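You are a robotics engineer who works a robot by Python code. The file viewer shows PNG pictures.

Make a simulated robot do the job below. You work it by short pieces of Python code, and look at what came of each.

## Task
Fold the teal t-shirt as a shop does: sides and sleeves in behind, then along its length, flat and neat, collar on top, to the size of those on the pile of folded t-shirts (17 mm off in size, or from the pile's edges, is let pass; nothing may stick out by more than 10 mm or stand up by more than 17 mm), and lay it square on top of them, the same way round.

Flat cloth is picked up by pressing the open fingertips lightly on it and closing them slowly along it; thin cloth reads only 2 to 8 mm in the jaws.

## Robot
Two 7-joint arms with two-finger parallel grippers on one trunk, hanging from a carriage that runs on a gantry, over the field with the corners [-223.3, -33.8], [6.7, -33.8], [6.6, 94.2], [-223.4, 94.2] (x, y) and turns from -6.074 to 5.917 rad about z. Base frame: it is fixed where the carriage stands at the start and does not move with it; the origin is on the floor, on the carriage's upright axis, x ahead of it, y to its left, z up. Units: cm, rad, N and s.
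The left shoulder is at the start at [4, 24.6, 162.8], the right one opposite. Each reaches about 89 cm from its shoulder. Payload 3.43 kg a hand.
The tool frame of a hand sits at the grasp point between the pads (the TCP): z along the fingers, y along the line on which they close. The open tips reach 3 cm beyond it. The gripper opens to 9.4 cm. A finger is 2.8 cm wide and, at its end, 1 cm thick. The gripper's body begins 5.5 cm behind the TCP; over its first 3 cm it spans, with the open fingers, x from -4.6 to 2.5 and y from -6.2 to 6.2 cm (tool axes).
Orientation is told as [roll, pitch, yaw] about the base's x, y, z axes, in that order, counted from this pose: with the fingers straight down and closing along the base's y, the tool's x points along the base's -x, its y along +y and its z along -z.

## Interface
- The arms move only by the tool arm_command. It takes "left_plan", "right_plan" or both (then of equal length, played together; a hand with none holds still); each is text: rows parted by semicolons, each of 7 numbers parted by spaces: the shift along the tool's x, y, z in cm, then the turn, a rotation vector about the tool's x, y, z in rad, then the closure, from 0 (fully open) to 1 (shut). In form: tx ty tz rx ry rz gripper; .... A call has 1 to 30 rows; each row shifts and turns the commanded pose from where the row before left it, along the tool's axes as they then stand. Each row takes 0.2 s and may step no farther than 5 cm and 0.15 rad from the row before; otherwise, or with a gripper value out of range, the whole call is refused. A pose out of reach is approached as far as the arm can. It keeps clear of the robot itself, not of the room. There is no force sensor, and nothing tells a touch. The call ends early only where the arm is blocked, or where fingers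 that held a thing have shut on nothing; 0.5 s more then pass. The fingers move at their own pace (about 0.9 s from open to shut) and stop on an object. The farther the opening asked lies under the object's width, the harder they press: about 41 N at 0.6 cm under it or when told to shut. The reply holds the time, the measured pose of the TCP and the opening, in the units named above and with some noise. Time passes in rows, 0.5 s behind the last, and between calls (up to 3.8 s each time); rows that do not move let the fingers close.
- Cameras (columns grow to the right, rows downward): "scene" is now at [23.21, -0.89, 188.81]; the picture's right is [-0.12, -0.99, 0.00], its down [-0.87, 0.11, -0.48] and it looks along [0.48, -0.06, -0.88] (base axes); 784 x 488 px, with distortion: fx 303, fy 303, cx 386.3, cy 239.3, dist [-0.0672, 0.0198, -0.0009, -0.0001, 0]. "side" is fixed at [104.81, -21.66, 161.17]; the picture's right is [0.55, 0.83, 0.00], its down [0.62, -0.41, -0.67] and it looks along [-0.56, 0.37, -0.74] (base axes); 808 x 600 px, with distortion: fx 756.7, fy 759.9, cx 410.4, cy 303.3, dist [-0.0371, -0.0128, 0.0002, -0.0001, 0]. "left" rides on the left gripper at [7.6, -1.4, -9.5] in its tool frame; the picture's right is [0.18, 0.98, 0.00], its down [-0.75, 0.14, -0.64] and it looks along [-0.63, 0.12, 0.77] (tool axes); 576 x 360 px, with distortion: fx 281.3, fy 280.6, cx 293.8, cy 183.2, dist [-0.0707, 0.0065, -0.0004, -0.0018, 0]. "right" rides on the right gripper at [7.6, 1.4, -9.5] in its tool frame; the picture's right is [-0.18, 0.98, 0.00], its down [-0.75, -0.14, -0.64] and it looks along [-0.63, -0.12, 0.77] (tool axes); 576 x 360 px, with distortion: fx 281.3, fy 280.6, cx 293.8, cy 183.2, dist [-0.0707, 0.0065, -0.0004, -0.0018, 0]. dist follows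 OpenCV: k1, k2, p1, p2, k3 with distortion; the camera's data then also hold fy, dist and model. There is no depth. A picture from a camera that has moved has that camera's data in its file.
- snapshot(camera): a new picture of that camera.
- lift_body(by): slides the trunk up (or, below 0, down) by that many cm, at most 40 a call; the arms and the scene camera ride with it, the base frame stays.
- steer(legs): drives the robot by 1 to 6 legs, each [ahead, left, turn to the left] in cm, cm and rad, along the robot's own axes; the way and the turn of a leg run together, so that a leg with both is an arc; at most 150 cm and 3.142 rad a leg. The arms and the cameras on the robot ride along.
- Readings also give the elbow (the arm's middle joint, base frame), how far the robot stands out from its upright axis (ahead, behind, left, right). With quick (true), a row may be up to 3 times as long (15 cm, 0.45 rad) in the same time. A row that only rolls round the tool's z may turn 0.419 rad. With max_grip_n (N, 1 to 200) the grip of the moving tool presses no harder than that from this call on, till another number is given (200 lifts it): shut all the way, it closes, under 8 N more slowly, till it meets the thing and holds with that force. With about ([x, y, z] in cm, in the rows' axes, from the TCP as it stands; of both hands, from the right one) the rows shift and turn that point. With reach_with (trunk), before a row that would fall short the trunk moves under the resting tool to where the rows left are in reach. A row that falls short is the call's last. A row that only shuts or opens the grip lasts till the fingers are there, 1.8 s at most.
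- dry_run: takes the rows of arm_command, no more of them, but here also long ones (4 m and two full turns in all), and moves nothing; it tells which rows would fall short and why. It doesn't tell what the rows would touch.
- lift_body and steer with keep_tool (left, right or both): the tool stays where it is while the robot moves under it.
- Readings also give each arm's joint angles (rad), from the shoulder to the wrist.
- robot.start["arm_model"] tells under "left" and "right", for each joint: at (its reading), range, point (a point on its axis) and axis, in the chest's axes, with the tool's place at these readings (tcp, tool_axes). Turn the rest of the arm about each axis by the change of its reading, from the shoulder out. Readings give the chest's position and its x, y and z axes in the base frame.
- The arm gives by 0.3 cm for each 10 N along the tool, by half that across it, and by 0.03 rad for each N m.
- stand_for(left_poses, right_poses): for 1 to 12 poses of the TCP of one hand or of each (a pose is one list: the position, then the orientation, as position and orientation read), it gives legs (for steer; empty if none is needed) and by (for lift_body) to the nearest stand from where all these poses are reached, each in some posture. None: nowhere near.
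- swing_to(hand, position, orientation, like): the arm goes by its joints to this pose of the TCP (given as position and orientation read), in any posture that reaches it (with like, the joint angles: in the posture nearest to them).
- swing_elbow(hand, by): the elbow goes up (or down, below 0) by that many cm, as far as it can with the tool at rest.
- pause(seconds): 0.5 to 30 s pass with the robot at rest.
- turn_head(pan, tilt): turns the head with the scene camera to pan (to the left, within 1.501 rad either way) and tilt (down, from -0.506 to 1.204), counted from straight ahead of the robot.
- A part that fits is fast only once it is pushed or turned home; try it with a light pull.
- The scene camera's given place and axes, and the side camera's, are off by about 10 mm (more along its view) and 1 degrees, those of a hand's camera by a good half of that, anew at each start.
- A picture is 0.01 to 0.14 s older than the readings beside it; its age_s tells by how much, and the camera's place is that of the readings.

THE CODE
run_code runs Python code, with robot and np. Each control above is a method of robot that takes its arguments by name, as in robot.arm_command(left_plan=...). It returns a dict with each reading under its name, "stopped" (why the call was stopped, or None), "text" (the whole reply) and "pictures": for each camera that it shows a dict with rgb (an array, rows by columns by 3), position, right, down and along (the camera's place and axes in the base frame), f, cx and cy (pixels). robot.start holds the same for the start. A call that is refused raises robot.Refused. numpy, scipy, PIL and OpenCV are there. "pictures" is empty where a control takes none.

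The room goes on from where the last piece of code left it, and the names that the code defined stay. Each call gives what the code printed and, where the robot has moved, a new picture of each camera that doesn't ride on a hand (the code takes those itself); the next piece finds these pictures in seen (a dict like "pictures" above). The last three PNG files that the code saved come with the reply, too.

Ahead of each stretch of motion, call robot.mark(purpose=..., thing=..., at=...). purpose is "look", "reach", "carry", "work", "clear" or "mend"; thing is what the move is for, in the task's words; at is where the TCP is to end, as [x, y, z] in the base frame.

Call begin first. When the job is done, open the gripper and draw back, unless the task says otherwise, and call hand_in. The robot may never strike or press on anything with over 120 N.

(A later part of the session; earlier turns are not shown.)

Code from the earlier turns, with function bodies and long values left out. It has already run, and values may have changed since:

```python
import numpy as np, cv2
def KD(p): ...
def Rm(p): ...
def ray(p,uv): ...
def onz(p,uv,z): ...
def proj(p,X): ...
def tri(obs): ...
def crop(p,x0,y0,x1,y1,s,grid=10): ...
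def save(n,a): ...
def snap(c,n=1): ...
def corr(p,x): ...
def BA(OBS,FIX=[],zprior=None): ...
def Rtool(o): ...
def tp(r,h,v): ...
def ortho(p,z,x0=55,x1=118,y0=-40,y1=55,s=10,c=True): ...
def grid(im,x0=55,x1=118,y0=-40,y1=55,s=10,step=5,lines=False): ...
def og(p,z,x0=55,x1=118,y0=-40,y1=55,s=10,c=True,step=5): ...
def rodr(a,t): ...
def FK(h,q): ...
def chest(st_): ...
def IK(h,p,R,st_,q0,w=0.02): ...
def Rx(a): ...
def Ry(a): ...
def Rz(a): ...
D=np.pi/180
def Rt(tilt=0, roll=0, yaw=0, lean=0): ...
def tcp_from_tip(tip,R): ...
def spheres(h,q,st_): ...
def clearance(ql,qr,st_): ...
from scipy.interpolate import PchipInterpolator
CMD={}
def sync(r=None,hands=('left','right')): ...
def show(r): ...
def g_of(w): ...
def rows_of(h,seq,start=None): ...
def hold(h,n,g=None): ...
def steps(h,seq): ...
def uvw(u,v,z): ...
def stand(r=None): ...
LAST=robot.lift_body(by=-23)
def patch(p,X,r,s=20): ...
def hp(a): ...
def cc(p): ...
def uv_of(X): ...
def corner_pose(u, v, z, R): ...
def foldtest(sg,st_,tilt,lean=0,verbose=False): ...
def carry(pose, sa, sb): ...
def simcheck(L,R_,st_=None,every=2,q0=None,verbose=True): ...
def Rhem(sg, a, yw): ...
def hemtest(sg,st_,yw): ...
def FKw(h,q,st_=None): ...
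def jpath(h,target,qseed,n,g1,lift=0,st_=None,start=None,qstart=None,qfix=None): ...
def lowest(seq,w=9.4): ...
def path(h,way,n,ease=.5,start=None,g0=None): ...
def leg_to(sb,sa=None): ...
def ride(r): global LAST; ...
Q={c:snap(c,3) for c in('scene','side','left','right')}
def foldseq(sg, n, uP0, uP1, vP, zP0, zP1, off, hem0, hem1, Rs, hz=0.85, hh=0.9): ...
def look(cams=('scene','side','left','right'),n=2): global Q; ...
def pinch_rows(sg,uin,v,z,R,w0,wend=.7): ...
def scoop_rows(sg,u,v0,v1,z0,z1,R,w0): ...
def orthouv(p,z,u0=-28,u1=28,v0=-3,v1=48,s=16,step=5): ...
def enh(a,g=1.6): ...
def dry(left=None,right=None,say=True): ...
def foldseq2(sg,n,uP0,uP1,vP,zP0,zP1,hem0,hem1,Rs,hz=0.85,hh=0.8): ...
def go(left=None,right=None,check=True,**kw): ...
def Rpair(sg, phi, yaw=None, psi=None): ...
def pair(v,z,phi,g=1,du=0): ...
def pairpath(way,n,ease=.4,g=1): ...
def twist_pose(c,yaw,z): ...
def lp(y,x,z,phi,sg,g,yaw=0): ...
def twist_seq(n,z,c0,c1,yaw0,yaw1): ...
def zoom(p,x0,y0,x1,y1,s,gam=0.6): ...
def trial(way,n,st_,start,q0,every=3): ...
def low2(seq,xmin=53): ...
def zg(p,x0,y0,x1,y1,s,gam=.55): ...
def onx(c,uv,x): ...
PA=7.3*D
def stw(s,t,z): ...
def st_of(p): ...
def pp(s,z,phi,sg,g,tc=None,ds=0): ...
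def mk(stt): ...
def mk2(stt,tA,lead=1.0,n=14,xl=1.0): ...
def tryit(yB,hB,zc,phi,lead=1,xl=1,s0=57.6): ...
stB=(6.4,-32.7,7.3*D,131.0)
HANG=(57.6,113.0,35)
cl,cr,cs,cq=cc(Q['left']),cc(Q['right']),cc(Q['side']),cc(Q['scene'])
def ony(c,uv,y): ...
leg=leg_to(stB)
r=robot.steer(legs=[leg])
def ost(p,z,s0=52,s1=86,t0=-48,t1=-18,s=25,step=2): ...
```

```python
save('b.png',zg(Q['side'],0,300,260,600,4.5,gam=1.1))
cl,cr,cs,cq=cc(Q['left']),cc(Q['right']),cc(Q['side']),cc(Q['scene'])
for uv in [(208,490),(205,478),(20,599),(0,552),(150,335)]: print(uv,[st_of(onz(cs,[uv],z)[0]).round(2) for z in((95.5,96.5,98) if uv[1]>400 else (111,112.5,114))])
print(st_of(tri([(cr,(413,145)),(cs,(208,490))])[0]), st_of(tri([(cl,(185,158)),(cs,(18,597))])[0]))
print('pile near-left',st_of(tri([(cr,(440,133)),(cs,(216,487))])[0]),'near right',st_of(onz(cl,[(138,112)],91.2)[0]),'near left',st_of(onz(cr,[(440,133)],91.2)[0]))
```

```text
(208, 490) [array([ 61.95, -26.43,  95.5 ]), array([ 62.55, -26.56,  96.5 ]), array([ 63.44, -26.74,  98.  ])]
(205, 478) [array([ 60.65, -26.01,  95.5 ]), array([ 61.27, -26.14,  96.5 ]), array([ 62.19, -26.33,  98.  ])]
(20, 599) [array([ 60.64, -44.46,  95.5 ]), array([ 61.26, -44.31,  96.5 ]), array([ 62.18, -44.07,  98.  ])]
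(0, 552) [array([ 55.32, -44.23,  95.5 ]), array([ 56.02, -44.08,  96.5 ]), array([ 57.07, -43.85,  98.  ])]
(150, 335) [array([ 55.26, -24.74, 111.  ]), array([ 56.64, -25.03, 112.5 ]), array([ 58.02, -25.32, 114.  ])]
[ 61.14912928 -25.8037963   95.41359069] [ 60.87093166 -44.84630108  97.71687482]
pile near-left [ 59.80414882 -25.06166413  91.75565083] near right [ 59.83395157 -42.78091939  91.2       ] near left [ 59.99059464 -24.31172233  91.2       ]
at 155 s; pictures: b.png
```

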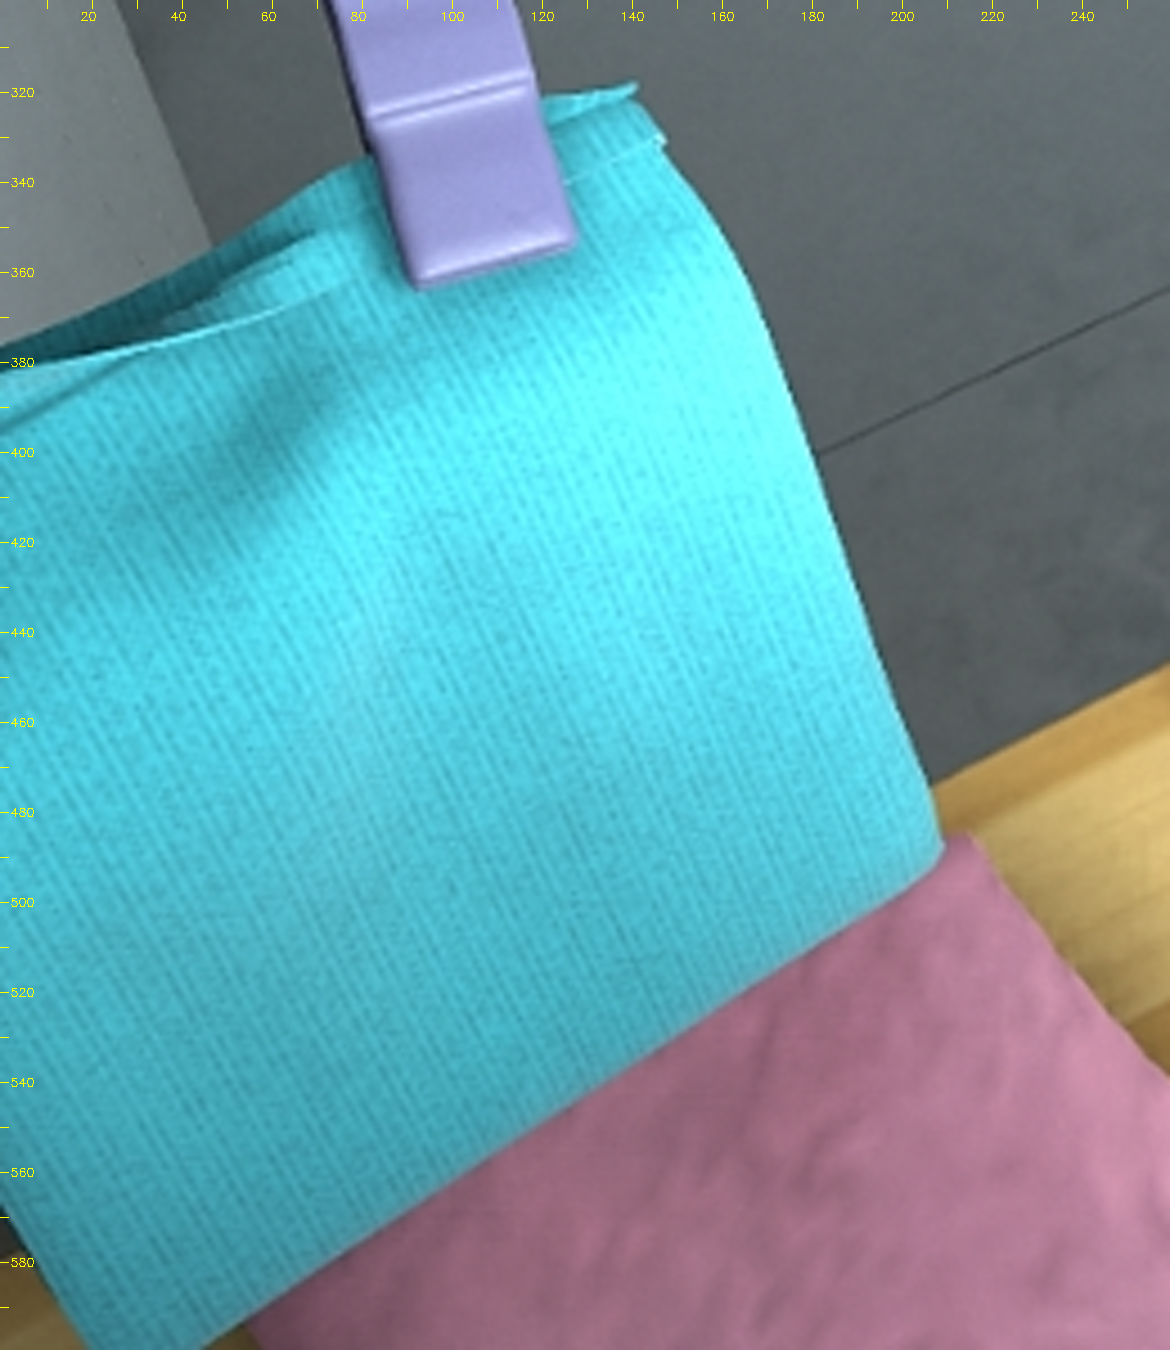

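```python
def laypath(keys,n,ease=.5,start=None):
    # keys: (s,z,phi,tc,g); interpolated in the pile frame so that the hands keep their spacing
    K=np.array(keys,float); d=np.r_[0,np.cumsum(np.hypot(np.hypot(np.diff(K[:,0]),np.diff(K[:,1])),np.diff(K[:,2])*.15)+1e-3)]; d/=d[-1]
    t=np.arange(1,n+1)/n; t=np.clip(t-ease*np.sin(2*np.pi*t)/(2*np.pi),0,1)
    V=PchipInterpolator(d,K)(t)
    return [pp(v[0],v[1],v[2],1,float(np.clip(v[4],0,1)),tc=v[3]) for v in V],[pp(v[0],v[1],v[2],-1,float(np.clip(v[4],0,1)),tc=v[3]) for v in V]
K1=[(57.35,113.1,35,-34.55,1),(54.9,111.6,35,-33.5,1),(54.4,109.9,37,-33.3,1),(55.6,109.1,41,-33.3,1),(58.6,108.8,46,-33.3,1),(63,107.4,54,-33.4,1)]
K2=[K1[-1],(67.5,104.3,62,-33.5,1),(71.5,100,70,-33.6,1),(73.8,97,76,-33.7,1),(74.6,95.6,79,-33.7,1)]
L,Rr=laypath(K1,16,.4); L2,R2=laypath(K2,14,.5)
print(steps('left',L),steps('right',Rr)); q=simcheck(L+L2,Rr+R2,every=3); print(dry(L+L2,Rr+R2,say=False))
```

```text
(np.float64(1.28), 0.053) (np.float64(1.28), 0.053)
0 [ 0.45  0.19 -0.75  2.21  0.91 -1.52 -1.75] 0.0 [ 0.38  0.14 -0.66  2.22  0.73 -1.51 -1.69] 0.0 cl 7.1 elb [ 23.  -2. 102.] [ 28. -58. 101.]
3 [ 0.41  0.25 -0.79  2.26  0.93 -1.51 -1.72] 0.0 [ 0.39  0.23 -0.76  2.25  0.75 -1.5  -1.59] 0.0 cl 7.1 elb [ 22.  -0. 101.] [ 29. -61. 101.]
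6 [ 0.36  0.18 -0.71  2.22  0.93 -1.55 -1.8 ] 0.0 [ 0.35  0.16 -0.71  2.2   0.75 -1.53 -1.65] 0.0 cl 7.1 elb [ 21.  -3. 100.] [ 27. -59. 100.]
9 [ 0.42  0.05 -0.58  2.06  0.9  -1.64 -1.9 ] 0.0 [ 0.4   0.01 -0.57  2.04  0.71 -1.62 -1.76] 0.0 cl 7.1 elb [ 24.  -7. 101.] [ 29. -54. 101.]
12 [ 0.48 -0.03 -0.5   1.92  0.87 -1.69 -1.95] 0.0 [ 0.46 -0.08 -0.48  1.91  0.69 -1.66 -1.81] 0.0 cl 6.3 elb [ 26.  -9. 102.] [ 30. -51. 102.]
15 [ 0.52 -0.08 -0.45  1.82  0.86 -1.7  -1.98] 0.0 [ 0.5  -0.12 -0.42  1.82  0.68 -1.68 -1.84] 0.0 cl 5.9 elb [ 27. -10. 103.] [ 31. -50. 103.]
18 [ 0.57 -0.14 -0.38  1.7   0.84 -1.7  -2.01] 0.0 [ 0.55 -0.17 -0.36  1.7   0.66 -1.68 -1.87] 0.0 cl 5.4 elb [ 28. -12. 104.] [ 32. -48. 104.]
21 [ 0.66 -0.22 -0.25  1.46  0.78 -1.67 -2.05] 0.0 [ 0.64 -0.25 -0.24  1.46  0.61 -1.65 -1.91] 0.0 cl 5.0 elb [ 31. -14. 107.] [ 34. -46. 107.]
24 [ 0.79 -0.3  -0.07  1.13  0.69 -1.58 -2.06] 0.0 [ 0.78 -0.31 -0.08  1.14  0.54 -1.57 -1.92] 0.0 cl 5.2 elb [ 34. -16. 111.] [ 37. -44. 110.]
27 [ 0.94 -0.32  0.07  0.82  0.59 -1.49 -2.  ] 0.0 [ 0.93 -0.32  0.06  0.82  0.46 -1.49 -1.88] 0.0 cl 6.2 elb [ 36. -15. 115.] [ 40. -44. 114.]
29 [ 1.01 -0.31  0.13  0.67  0.53 -1.44 -1.96] 0.0 [ 1.01 -0.31  0.12  0.66  0.41 -1.44 -1.84] 0.0 cl 7.0 elb [ 37. -15. 117.] [ 41. -44. 117.]
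min clearance 5.0
True
at 155 s; pictures: scene, side
```

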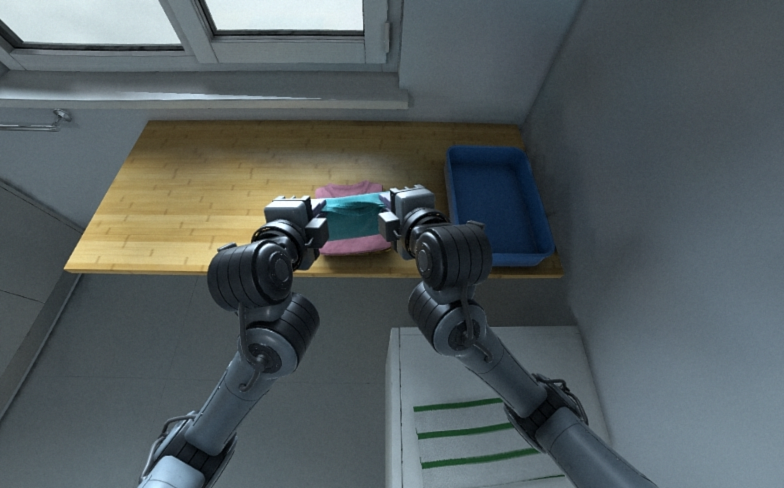

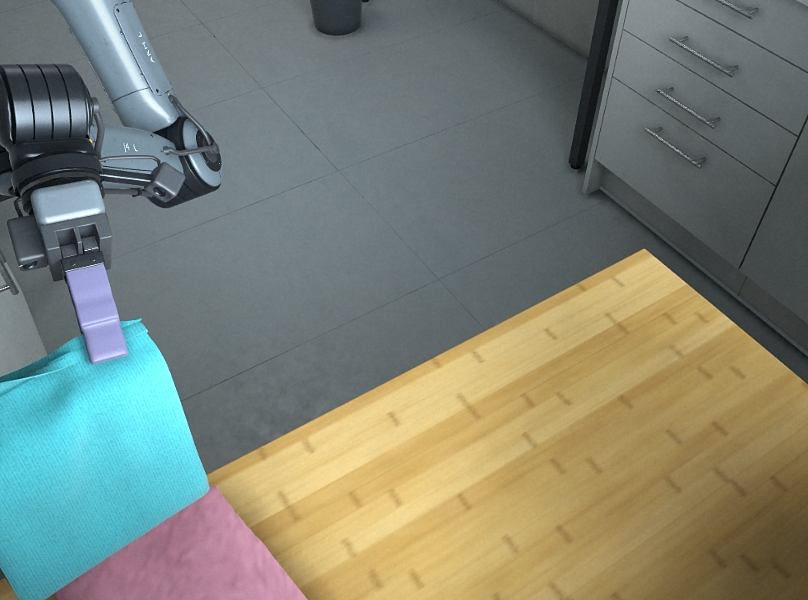

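```python
robot.mark(purpose='carry',thing='folded teal t-shirt',at=[float(v) for v in L2[-1][0]])
go(L,Rr)
look(n=3)
save('b.png',np.hstack([ost(Q['scene'],92.5),ost(Q['side'],92.5)]))
```

```text
t 158.9 stopped None base [6.25, -33.6, 0.116] chest [6.29, -33.43, 131.03]
  left [64.23, -18.9, 109.69] [0.642, -0.196, -1.592] w 0.68 q [0.513, -0.089, -0.431, 1.826, 0.808, -1.7, -1.951] elb [26.7, -10.5, 103.1]
  right [65.85, -31.96, 109.73] [-0.644, -0.194, 1.845] w 0.78 q [0.494, -0.126, -0.414, 1.822, 0.63, -1.672, -1.812] elb [30.8, -49.7, 102.9]
  err left [ 0.03 -0.08 -0.06] 0.003
  err right [-0.02 -0.1  -0.02] 0.003
at 160 s; pictures: scene, side, a.png, b.png
```

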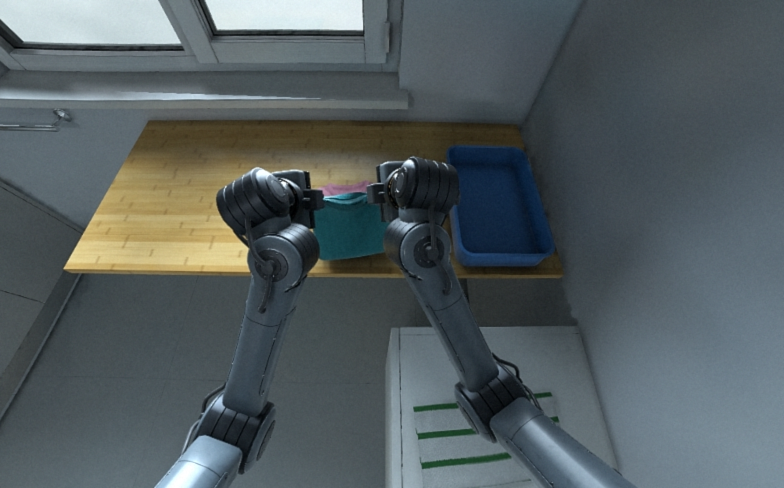

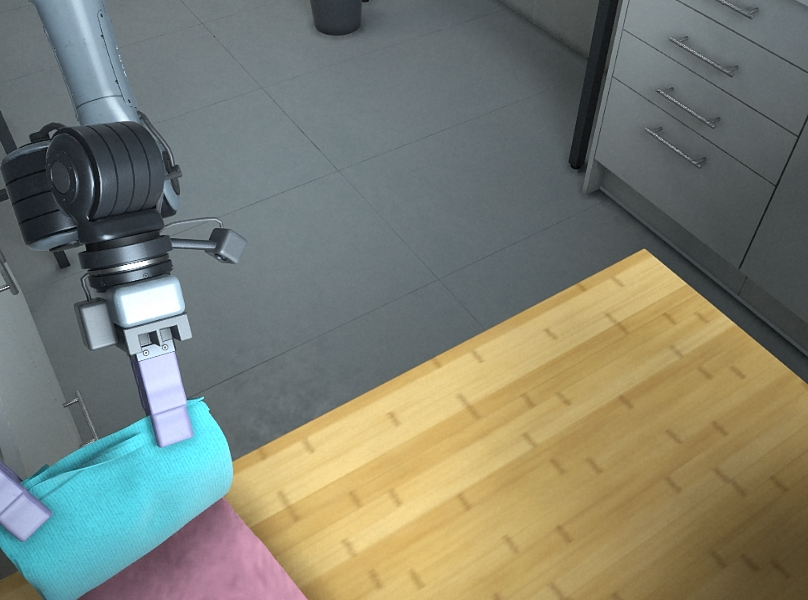

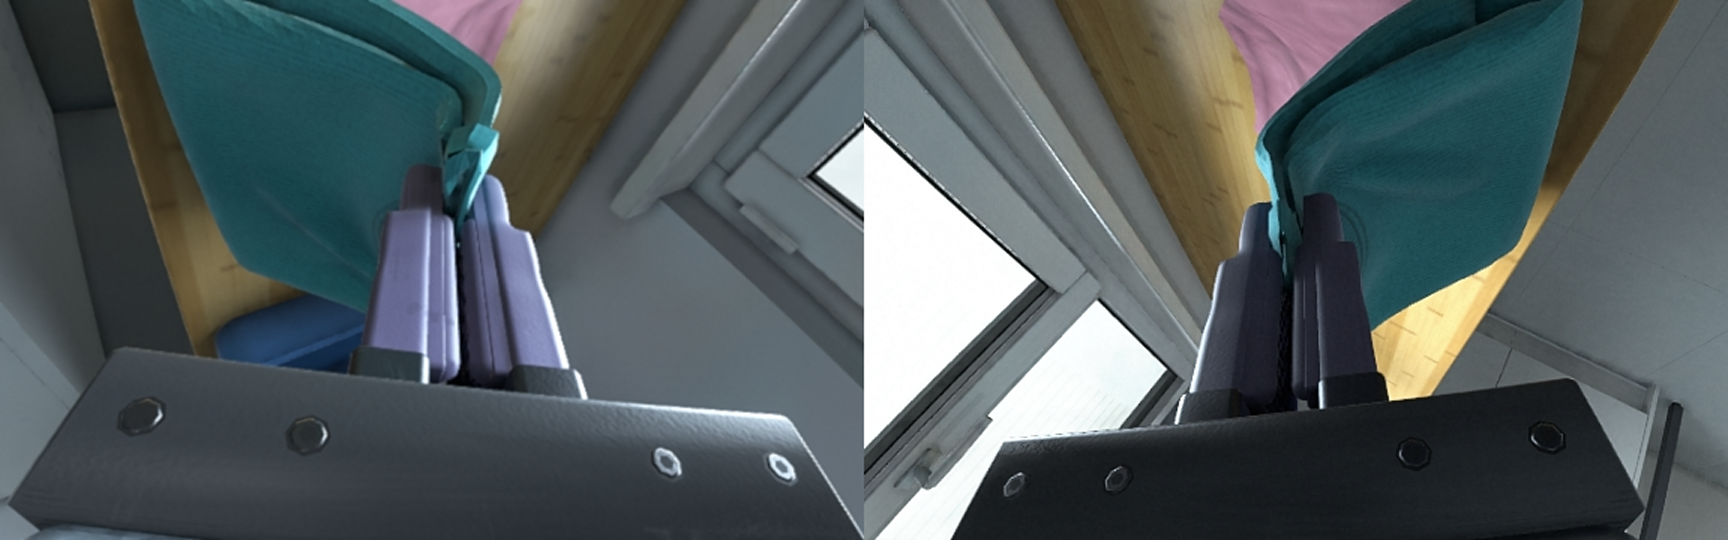

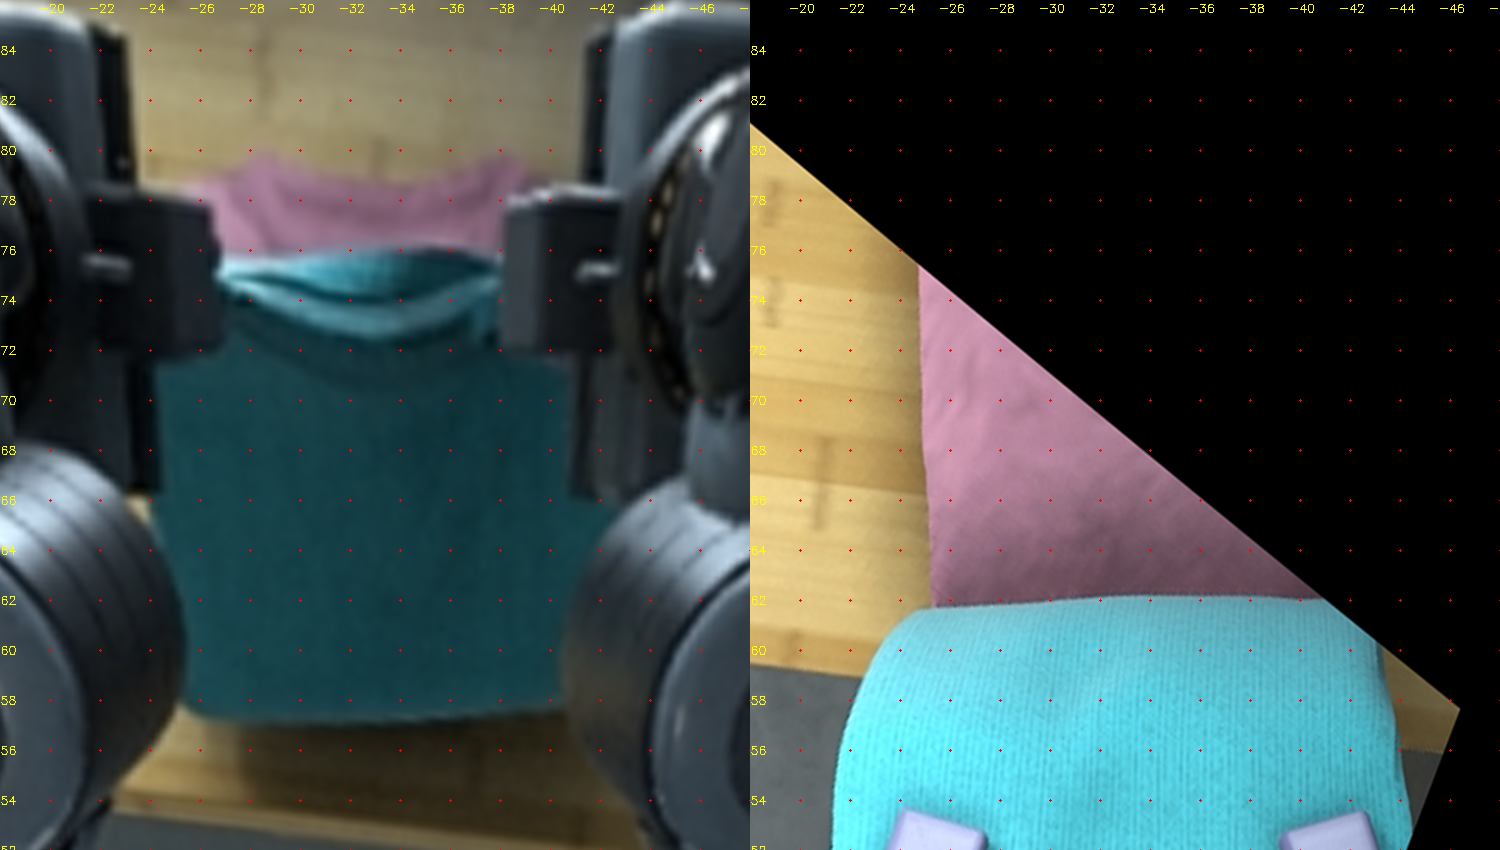

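```python
K2=[K1[-1],(67.6,104.4,62,-33.5,1),(71.7,100.3,70,-33.6,1),(74.0,97.3,76,-33.7,1),(74.8,95.9,79,-33.7,1)]
L2,R2=laypath(K2,14,.5)
go(L2,R2)
look(n=3)
save('b.png',np.hstack([ost(Q['scene'],93),ost(Q['side'],93)]))
```

```text
t 163.3 stopped None base [6.25, -33.6, 0.116] chest [6.29, -33.43, 131.0]
  left [77.14, -17.58, 98.71] [0.197, -0.241, -1.492] w 0.68 q [1.037, -0.311, 0.143, 0.641, 0.536, -1.431, -1.965] elb [37.8, -14.8, 117.2]
  right [78.78, -30.62, 98.74] [-0.199, -0.244, 1.744] w 0.78 q [1.026, -0.312, 0.126, 0.649, 0.421, -1.436, -1.85] elb [41.1, -43.9, 116.9]
  err left [ 0.05 -0.11 -0.05] 0.002
  err right [ 0.02 -0.1  -0.02] 0.005
at 167 s; pictures: scene, side, a.png, b.png
```

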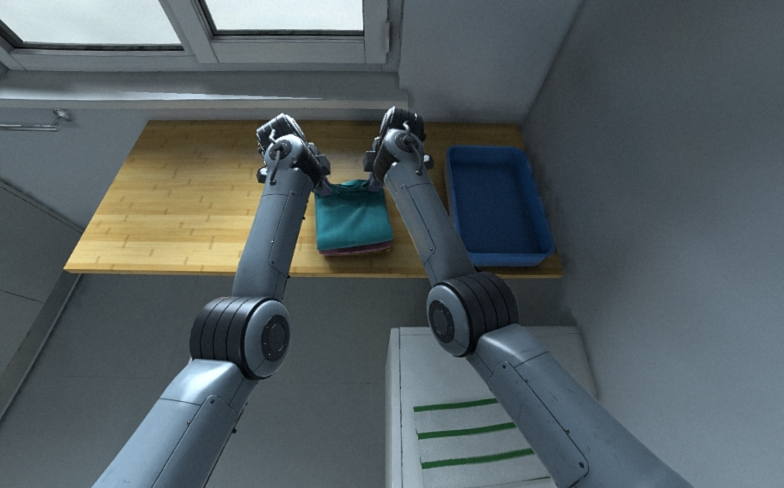

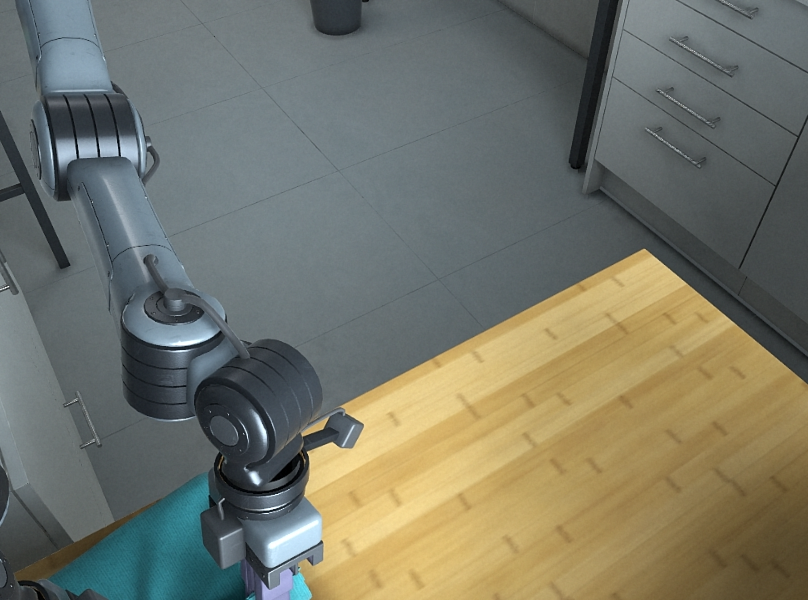

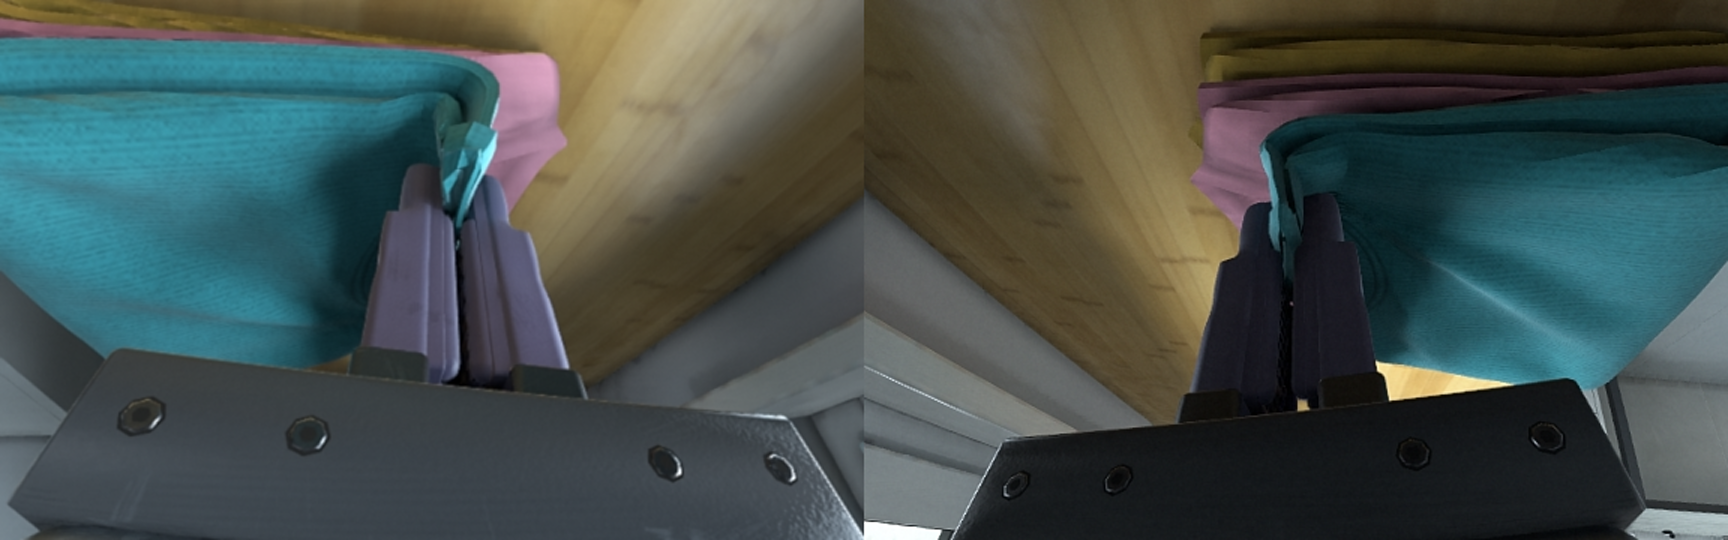

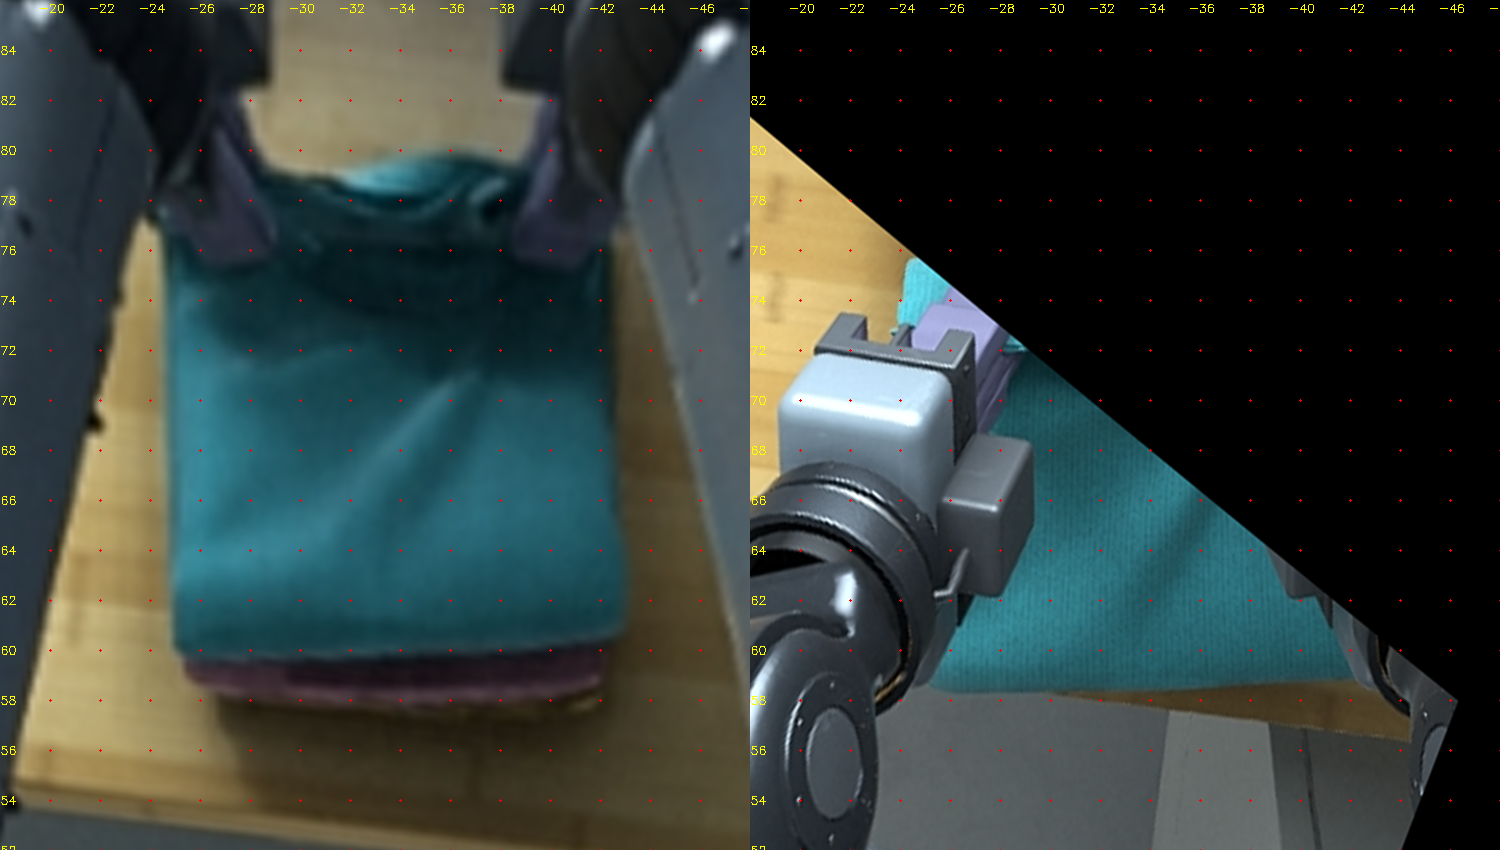

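```python
look(n=4)
save('a.png',zg(Q['left'],0,0,400,260,4,gam=.6))
save('b.png',zg(Q['right'],190,0,576,270,4,gam=.5))
save('c.png',zg(Q['scene'],300,165,410,270,10,gam=.7))
```

```text
at 177 s; pictures: a.png, b.png, c.png
```

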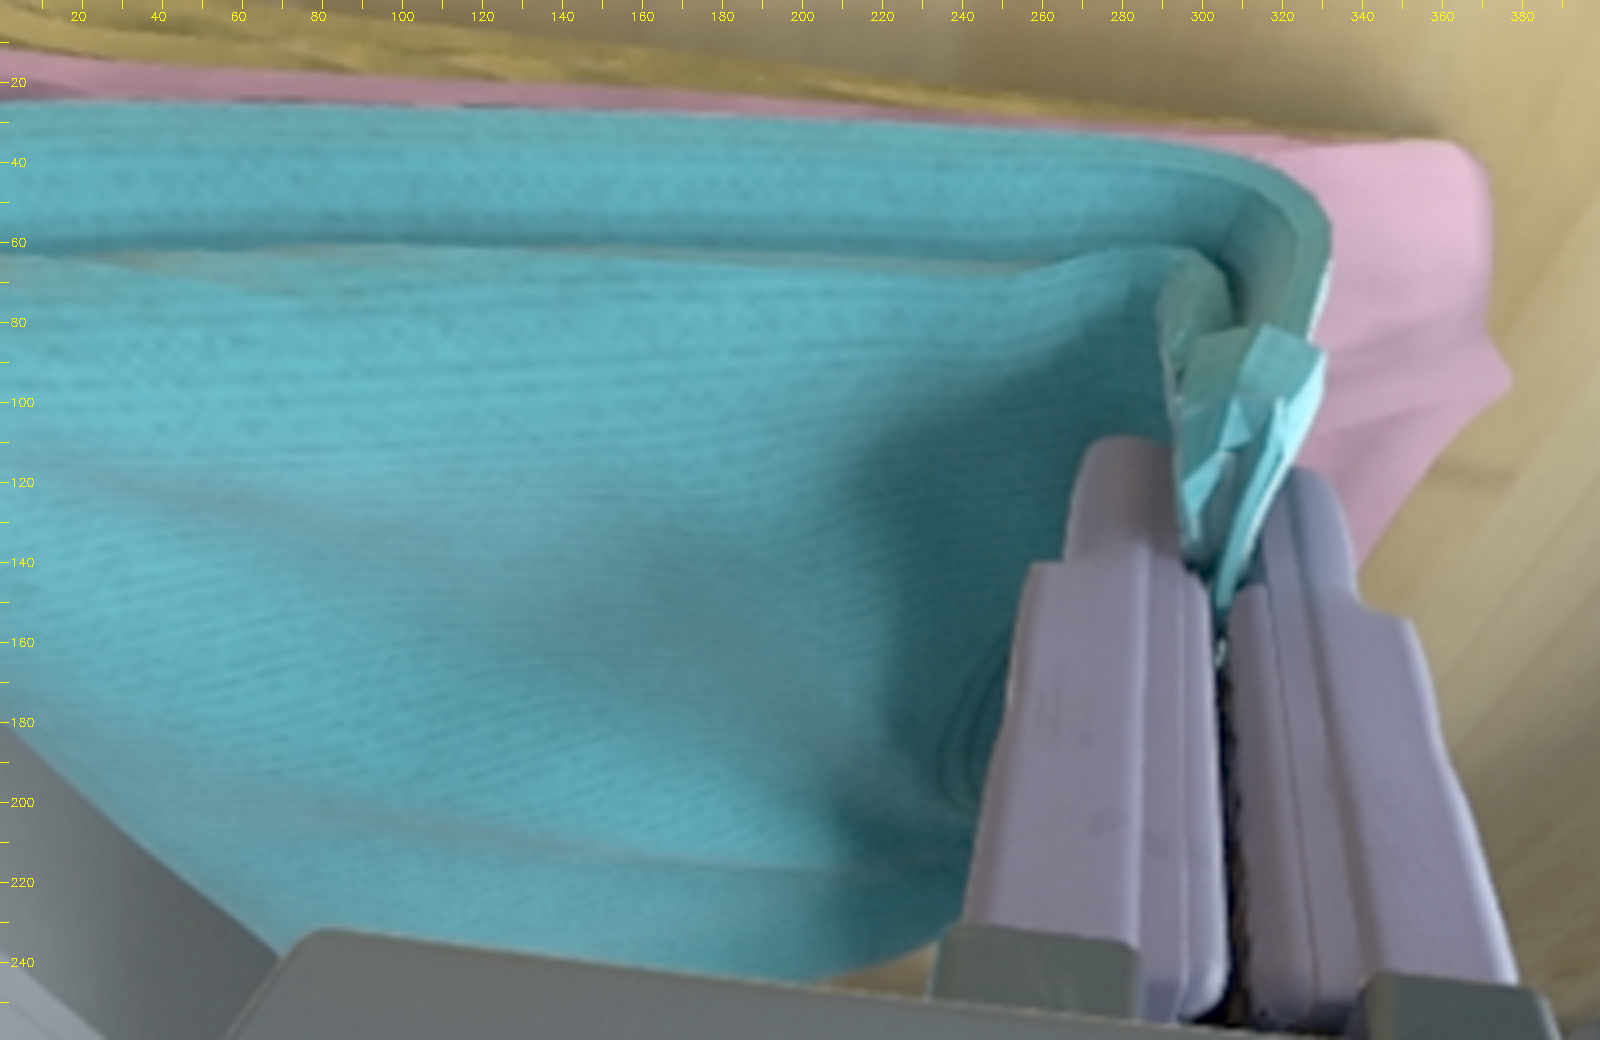

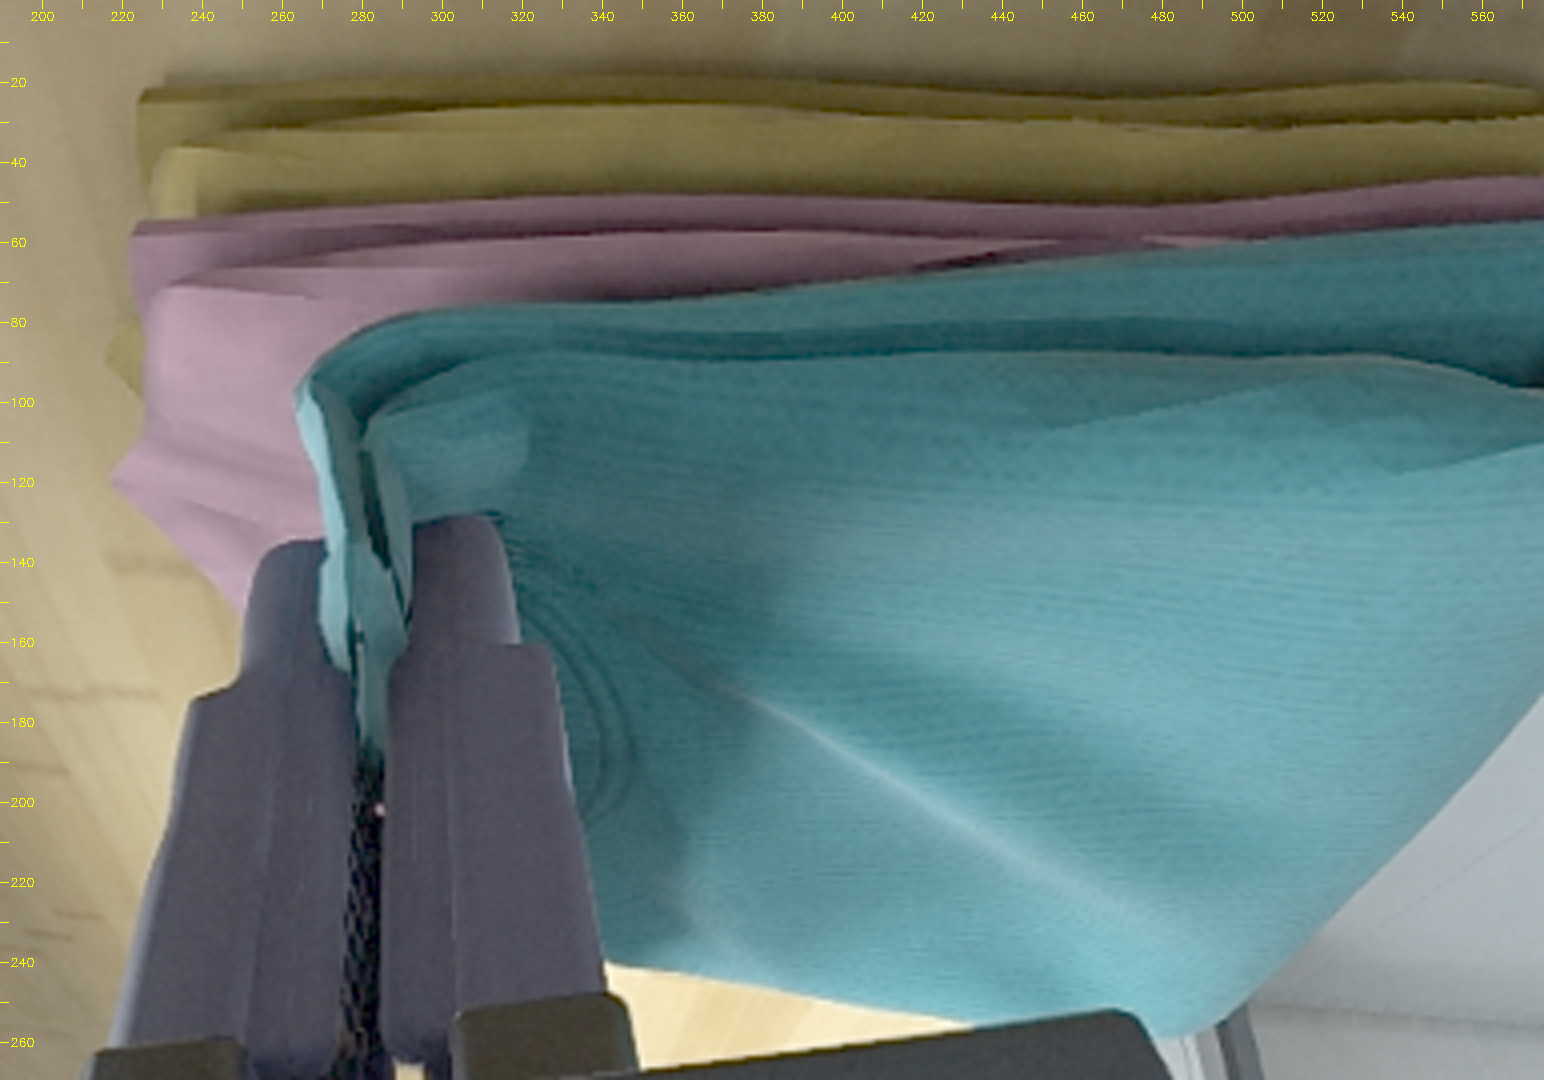

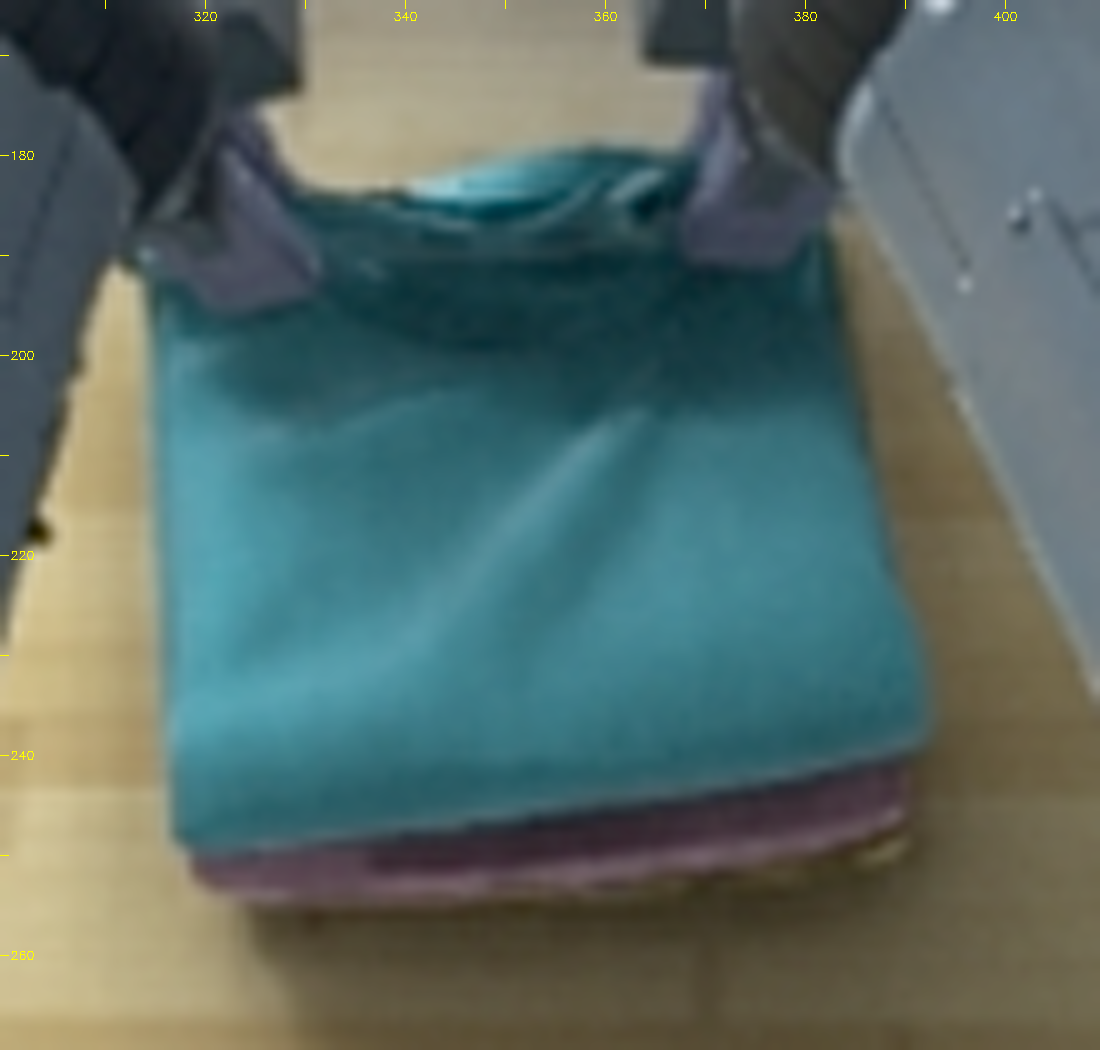

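```python
cl,cr,cs,cq=cc(Q['left']),cc(Q['right']),cc(Q['side']),cc(Q['scene'])
def ont(c,uv,t):
    p1=st_of(onz(c,[uv],80)[0]); o=st_of(c['position']); d=p1-o; return (o+d*(t-o[1])/d[1]).round(2)
print('cams',[st_of(c['position']).round(1) for c in(cl,cr,cs,cq)])
for n_,uv in [('bend out',(332,58)),('bend low',(305,40)),('bottom',(250,32)),('bottom2',(20,26)),('inner bend',(302,66)),('collar half edge',(150,63)),('collar half edge',(20,64)),('shoulder corner',(293,92)),('hem corner',(318,100))]:
    print('L',n_,[ont(cl,uv,t) for t in(-24.4,-25.0)])
for n_,uv in [('bend out',(264,97)),('bend low',(285,80)),('bottom',(350,75)),('bottom2',(560,56)),('inner bend',(285,103)),('collar half edge',(400,89)),('collar half edge',(530,89)),('shoulder',(287,150)),('hem',(272,160)),('pink hem',(223,57)),('pink sh',(232,72)),('mustard hem',(224,23))]:
    print('R',n_,[ont(cr,uv,t) for t in(-42.2,-42.8)])
print('pink collar tips',st_of(onz(cl,[(377,95)],91.3)[0]).round(2),st_of(onz(cr,[(217,120)],91.3)[0]).round(2),'pink sh L',st_of(onz(cl,[(368,40)],91.5)[0]).round(2))
print('near-left corner',st_of(tri([(cr,(485,259)),(cq,(317,246))])[0]).round(2))
for uv in [(320,250),(340,247.5),(360,244.5),(390,239.5)]: print('scene fold',[st_of(onz(cq,[uv],z)[0]).round(2) for z in(92.6,93.2)])
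for uv in [(322,253),(345,255),(388,247),(388,250)]: print('scene pile',[st_of(onz(cq,[uv],z)[0]).round(2) for z in(89,90.6)])
for h in('left','right'): print(h,st_of(tp(LAST,h,(0,0,3))).round(2))
```

```text
cams [array([ 71.4, -18.5, 105.1]), array([ 71.4, -50.3, 105.2]), array([100.8, -34.4, 160.6]), array([ 25.9, -35.6, 155.9])]
L bend out [array([ 75.66, -24.4 ,  94.61]), array([ 76.09, -25.  ,  93.54])]
L bend low [array([ 74.72, -24.4 ,  93.31]), array([ 75.05, -25.  ,  92.12])]
L bottom [array([ 72.34, -24.4 ,  93.07]), array([ 72.44, -25.  ,  91.85])]
L bottom2 [array([ 63.84, -24.4 ,  93.63]), array([ 63.08, -25.  ,  92.47])]
L inner bend [array([ 74.22, -24.4 ,  95.4 ]), array([ 74.51, -25.  ,  94.42])]
L collar half edge [array([ 68.78, -24.4 ,  95.8 ]), array([ 68.52, -25.  ,  94.86])]
L collar half edge [array([ 64.82, -24.4 ,  96.08]), array([ 64.15, -25.  ,  95.16])]
L shoulder corner [array([ 73.61, -24.4 ,  97.08]), array([ 73.84, -25.  ,  96.26])]
L hem corner [array([ 74.45, -24.4 ,  97.45]), array([ 74.76, -25.  ,  96.67])]
R bend out [array([ 75.78, -42.2 ,  94.61]), array([ 75.45, -42.8 ,  95.4 ])]
R bend low [array([ 74.95, -42.2 ,  93.37]), array([ 74.68, -42.8 ,  94.25])]
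R bottom [array([ 71.78, -42.2 ,  93.32]), array([ 71.75, -42.8 ,  94.2 ])]
R bottom2 [array([ 62.43, -42.2 ,  92.53]), array([ 63.1 , -42.8 ,  93.47])]
R inner bend [array([ 74.66, -42.2 ,  95.14]), array([ 74.42, -42.8 ,  95.89])]
R collar half edge [array([ 69.61, -42.2 ,  94.56]), array([ 69.74, -42.8 ,  95.35])]
R collar half edge [array([ 64.49, -42.2 ,  94.82]), array([ 65.  , -42.8 ,  95.59])]
R shoulder [array([ 74.12, -42.2 ,  98.01]), array([ 73.91, -42.8 ,  98.54])]
R hem [array([ 74.64, -42.2 ,  98.51]), array([ 74.4 , -42.8 ,  99.01])]
R pink hem [array([ 79.18, -42.2 ,  90.58]), array([ 78.59, -42.8 ,  91.67])]
R pink sh [array([ 78.12, -42.2 ,  92.25]), array([ 77.61, -42.8 ,  93.21])]
R mustard hem [array([ 80.53, -42.2 ,  86.03]), array([ 79.85, -42.8 ,  87.45])]
pink collar tips [ 80.73 -28.5   91.3 ] [ 81.14 -37.97  91.3 ] pink sh L [ 78.58 -24.94  91.5 ]
near-left corner [ 60.05 -25.11  95.13]
scene fold [array([ 59.82, -25.65,  92.6 ]), array([ 59.5 , -25.74,  93.2 ])]
scene fold [array([ 59.94, -30.34,  92.6 ]), array([ 59.62, -30.39,  93.2 ])]
scene fold [array([ 60.19, -35.08,  92.6 ]), array([ 59.87, -35.09,  93.2 ])]
scene fold [array([ 60.71, -42.32,  92.6 ]), array([ 60.38, -42.26,  93.2 ])]
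scene pile [array([ 60.86, -25.55,  89.  ]), array([ 60.03, -25.79,  90.6 ])]
scene pile [array([ 59.66, -31.15,  89.  ]), array([ 58.85, -31.25,  90.6 ])]
scene pile [array([ 60.62, -41.93,  89.  ]), array([ 59.79, -41.77,  90.6 ])]
scene pile [array([ 59.79, -41.81,  89.  ]), array([ 58.98, -41.67,  90.6 ])]
left [ 74.83 -27.97  95.85]
right [ 74.81 -39.65  95.89]
at 177 s; pictures: none, as the robot has not moved
```

```python
ws=[1.6,2.2,3.0,4.0,5.0,6.0,6.8,6.8,6.8]; wl=[.7,.7,1.4,2.2,3.1,4.1,5.2,6.2,6.8]
def shifted(h,d):
    p,R=CMD[h]; y=R[:,1]*np.sign(R[:,1]@stw(1,0,0)); return p+y*d,R
L=[(*shifted('left',(b-.7)/2),g_of(a)) for a,b in zip(ws,wl)]; Rr=[(*shifted('right',(b-.7)/2),g_of(a)) for a,b in zip(ws,wl)]
simcheck(L,Rr,every=4); print(dry(L,Rr,say=False)); print(st_of(L[-1][0]+3*L[-1][1][:,2]))
```

```text
0 [ 1.03 -0.31  0.14  0.65  0.54 -1.44 -1.97] 0.0 [ 1.03 -0.31  0.12  0.64  0.42 -1.43 -1.85] 0.0 cl 6.9 elb [ 38. -15. 117.] [ 41. -44. 117.]
4 [ 1.1  -0.3   0.19  0.53  0.47 -1.38 -1.92] 0.0 [ 1.11 -0.3   0.17  0.5   0.36 -1.37 -1.8 ] 0.0 cl 7.1 elb [ 39. -14. 119.] [ 42. -44. 119.]
8 [ 1.27 -0.23  0.22  0.21  0.18 -1.25 -1.65] 0.0 [ 1.28 -0.22  0.16  0.18 -0.   -1.23 -1.46] 0.3 cl 7.1 elb [ 40. -11. 124.] [ 45. -47. 124.]
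min clearance 6.9
True
[ 77.79396291 -27.85        96.48196744]
at 181 s; pictures: scene, side
```

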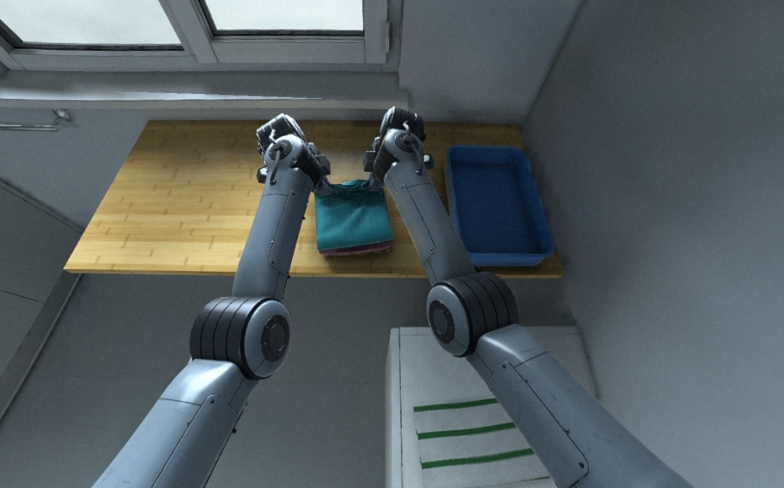

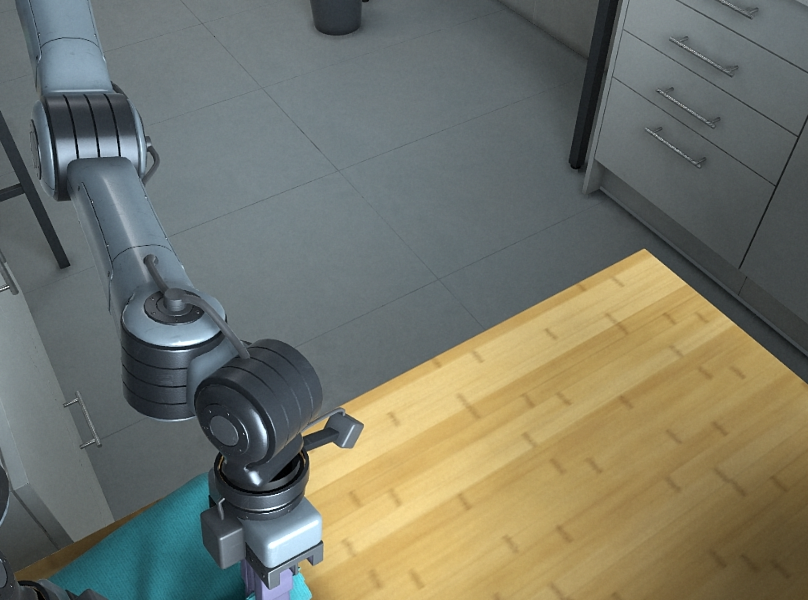

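```python
def npose(sN,zN,phi,w,sg,g,tc=-33.7,ds=0):
    return pp(sN+np.sin(phi*D)*w/2,zN+np.cos(phi*D)*w/2,phi,sg,g,tc=tc,ds=ds)
phs=[79,79,78,76.5,75,73,71,69.5,69]
L=[npose(74.46,95.83,ph,b,1,g_of(a)) for a,b,ph in zip(ws,wl,phs)]; Rr=[npose(74.46,95.83,ph,b,-1,g_of(a)) for a,b,ph in zip(ws,wl,phs)]
print(steps('left',L)); simcheck(L,Rr,every=4)
robot.mark(purpose='clear',thing='collar end of the teal t-shirt',at=[float(v) for v in L[-1][0]])
go(L,Rr)
look(n=3)
save('a.png',np.hstack([zg(Q['left'],60,0,440,280,2.2,gam=.6),zg(Q['right'],140,0,520,280,2.2,gam=.5)]))
save('b.png',np.hstack([ost(Q['scene'],93.8),ost(Q['side'],93.8)]))
```

```text
(np.float64(0.46), 0.035)
0 [ 1.03 -0.31  0.14  0.65  0.54 -1.44 -1.97] 0.0 [ 1.03 -0.31  0.12  0.64  0.42 -1.43 -1.85] 0.0 cl 6.9 elb [ 38. -15. 117.] [ 41. -44. 117.]
4 [ 1.01 -0.32  0.15  0.69  0.53 -1.38 -1.98] 0.0 [ 1.01 -0.32  0.13  0.68  0.41 -1.38 -1.86] 0.0 cl 7.0 elb [ 37. -15. 116.] [ 41. -44. 116.]
8 [ 0.98 -0.33  0.17  0.75  0.5  -1.3  -2.  ] 0.0 [ 0.98 -0.33  0.14  0.73  0.39 -1.3  -1.88] 0.0 cl 7.1 elb [ 37. -16. 116.] [ 40. -44. 116.]
min clearance 6.9
t 184.8 stopped None base [6.25, -33.6, 0.116] chest [6.3, -33.43, 131.0]
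  left [79.43, -17.29, 99.75] [0.38, -0.232, -1.538] w 6.76 q [0.979, -0.335, 0.175, 0.756, 0.489, -1.3, -1.997] elb [36.8, -15.6, 115.6]
  right [81.1, -30.27, 99.76] [-0.37, -0.225, 1.787] w 6.79 q [0.984, -0.325, 0.133, 0.728, 0.38, -1.307, -1.869] elb [40.3, -43.6, 115.7]
  err left [ 0.01 -0.12 -0.02] 0.007
  err right [ 0.01 -0.05 -0.01] 0.007
at 185 s; pictures: scene, side, a.png, b.png
```

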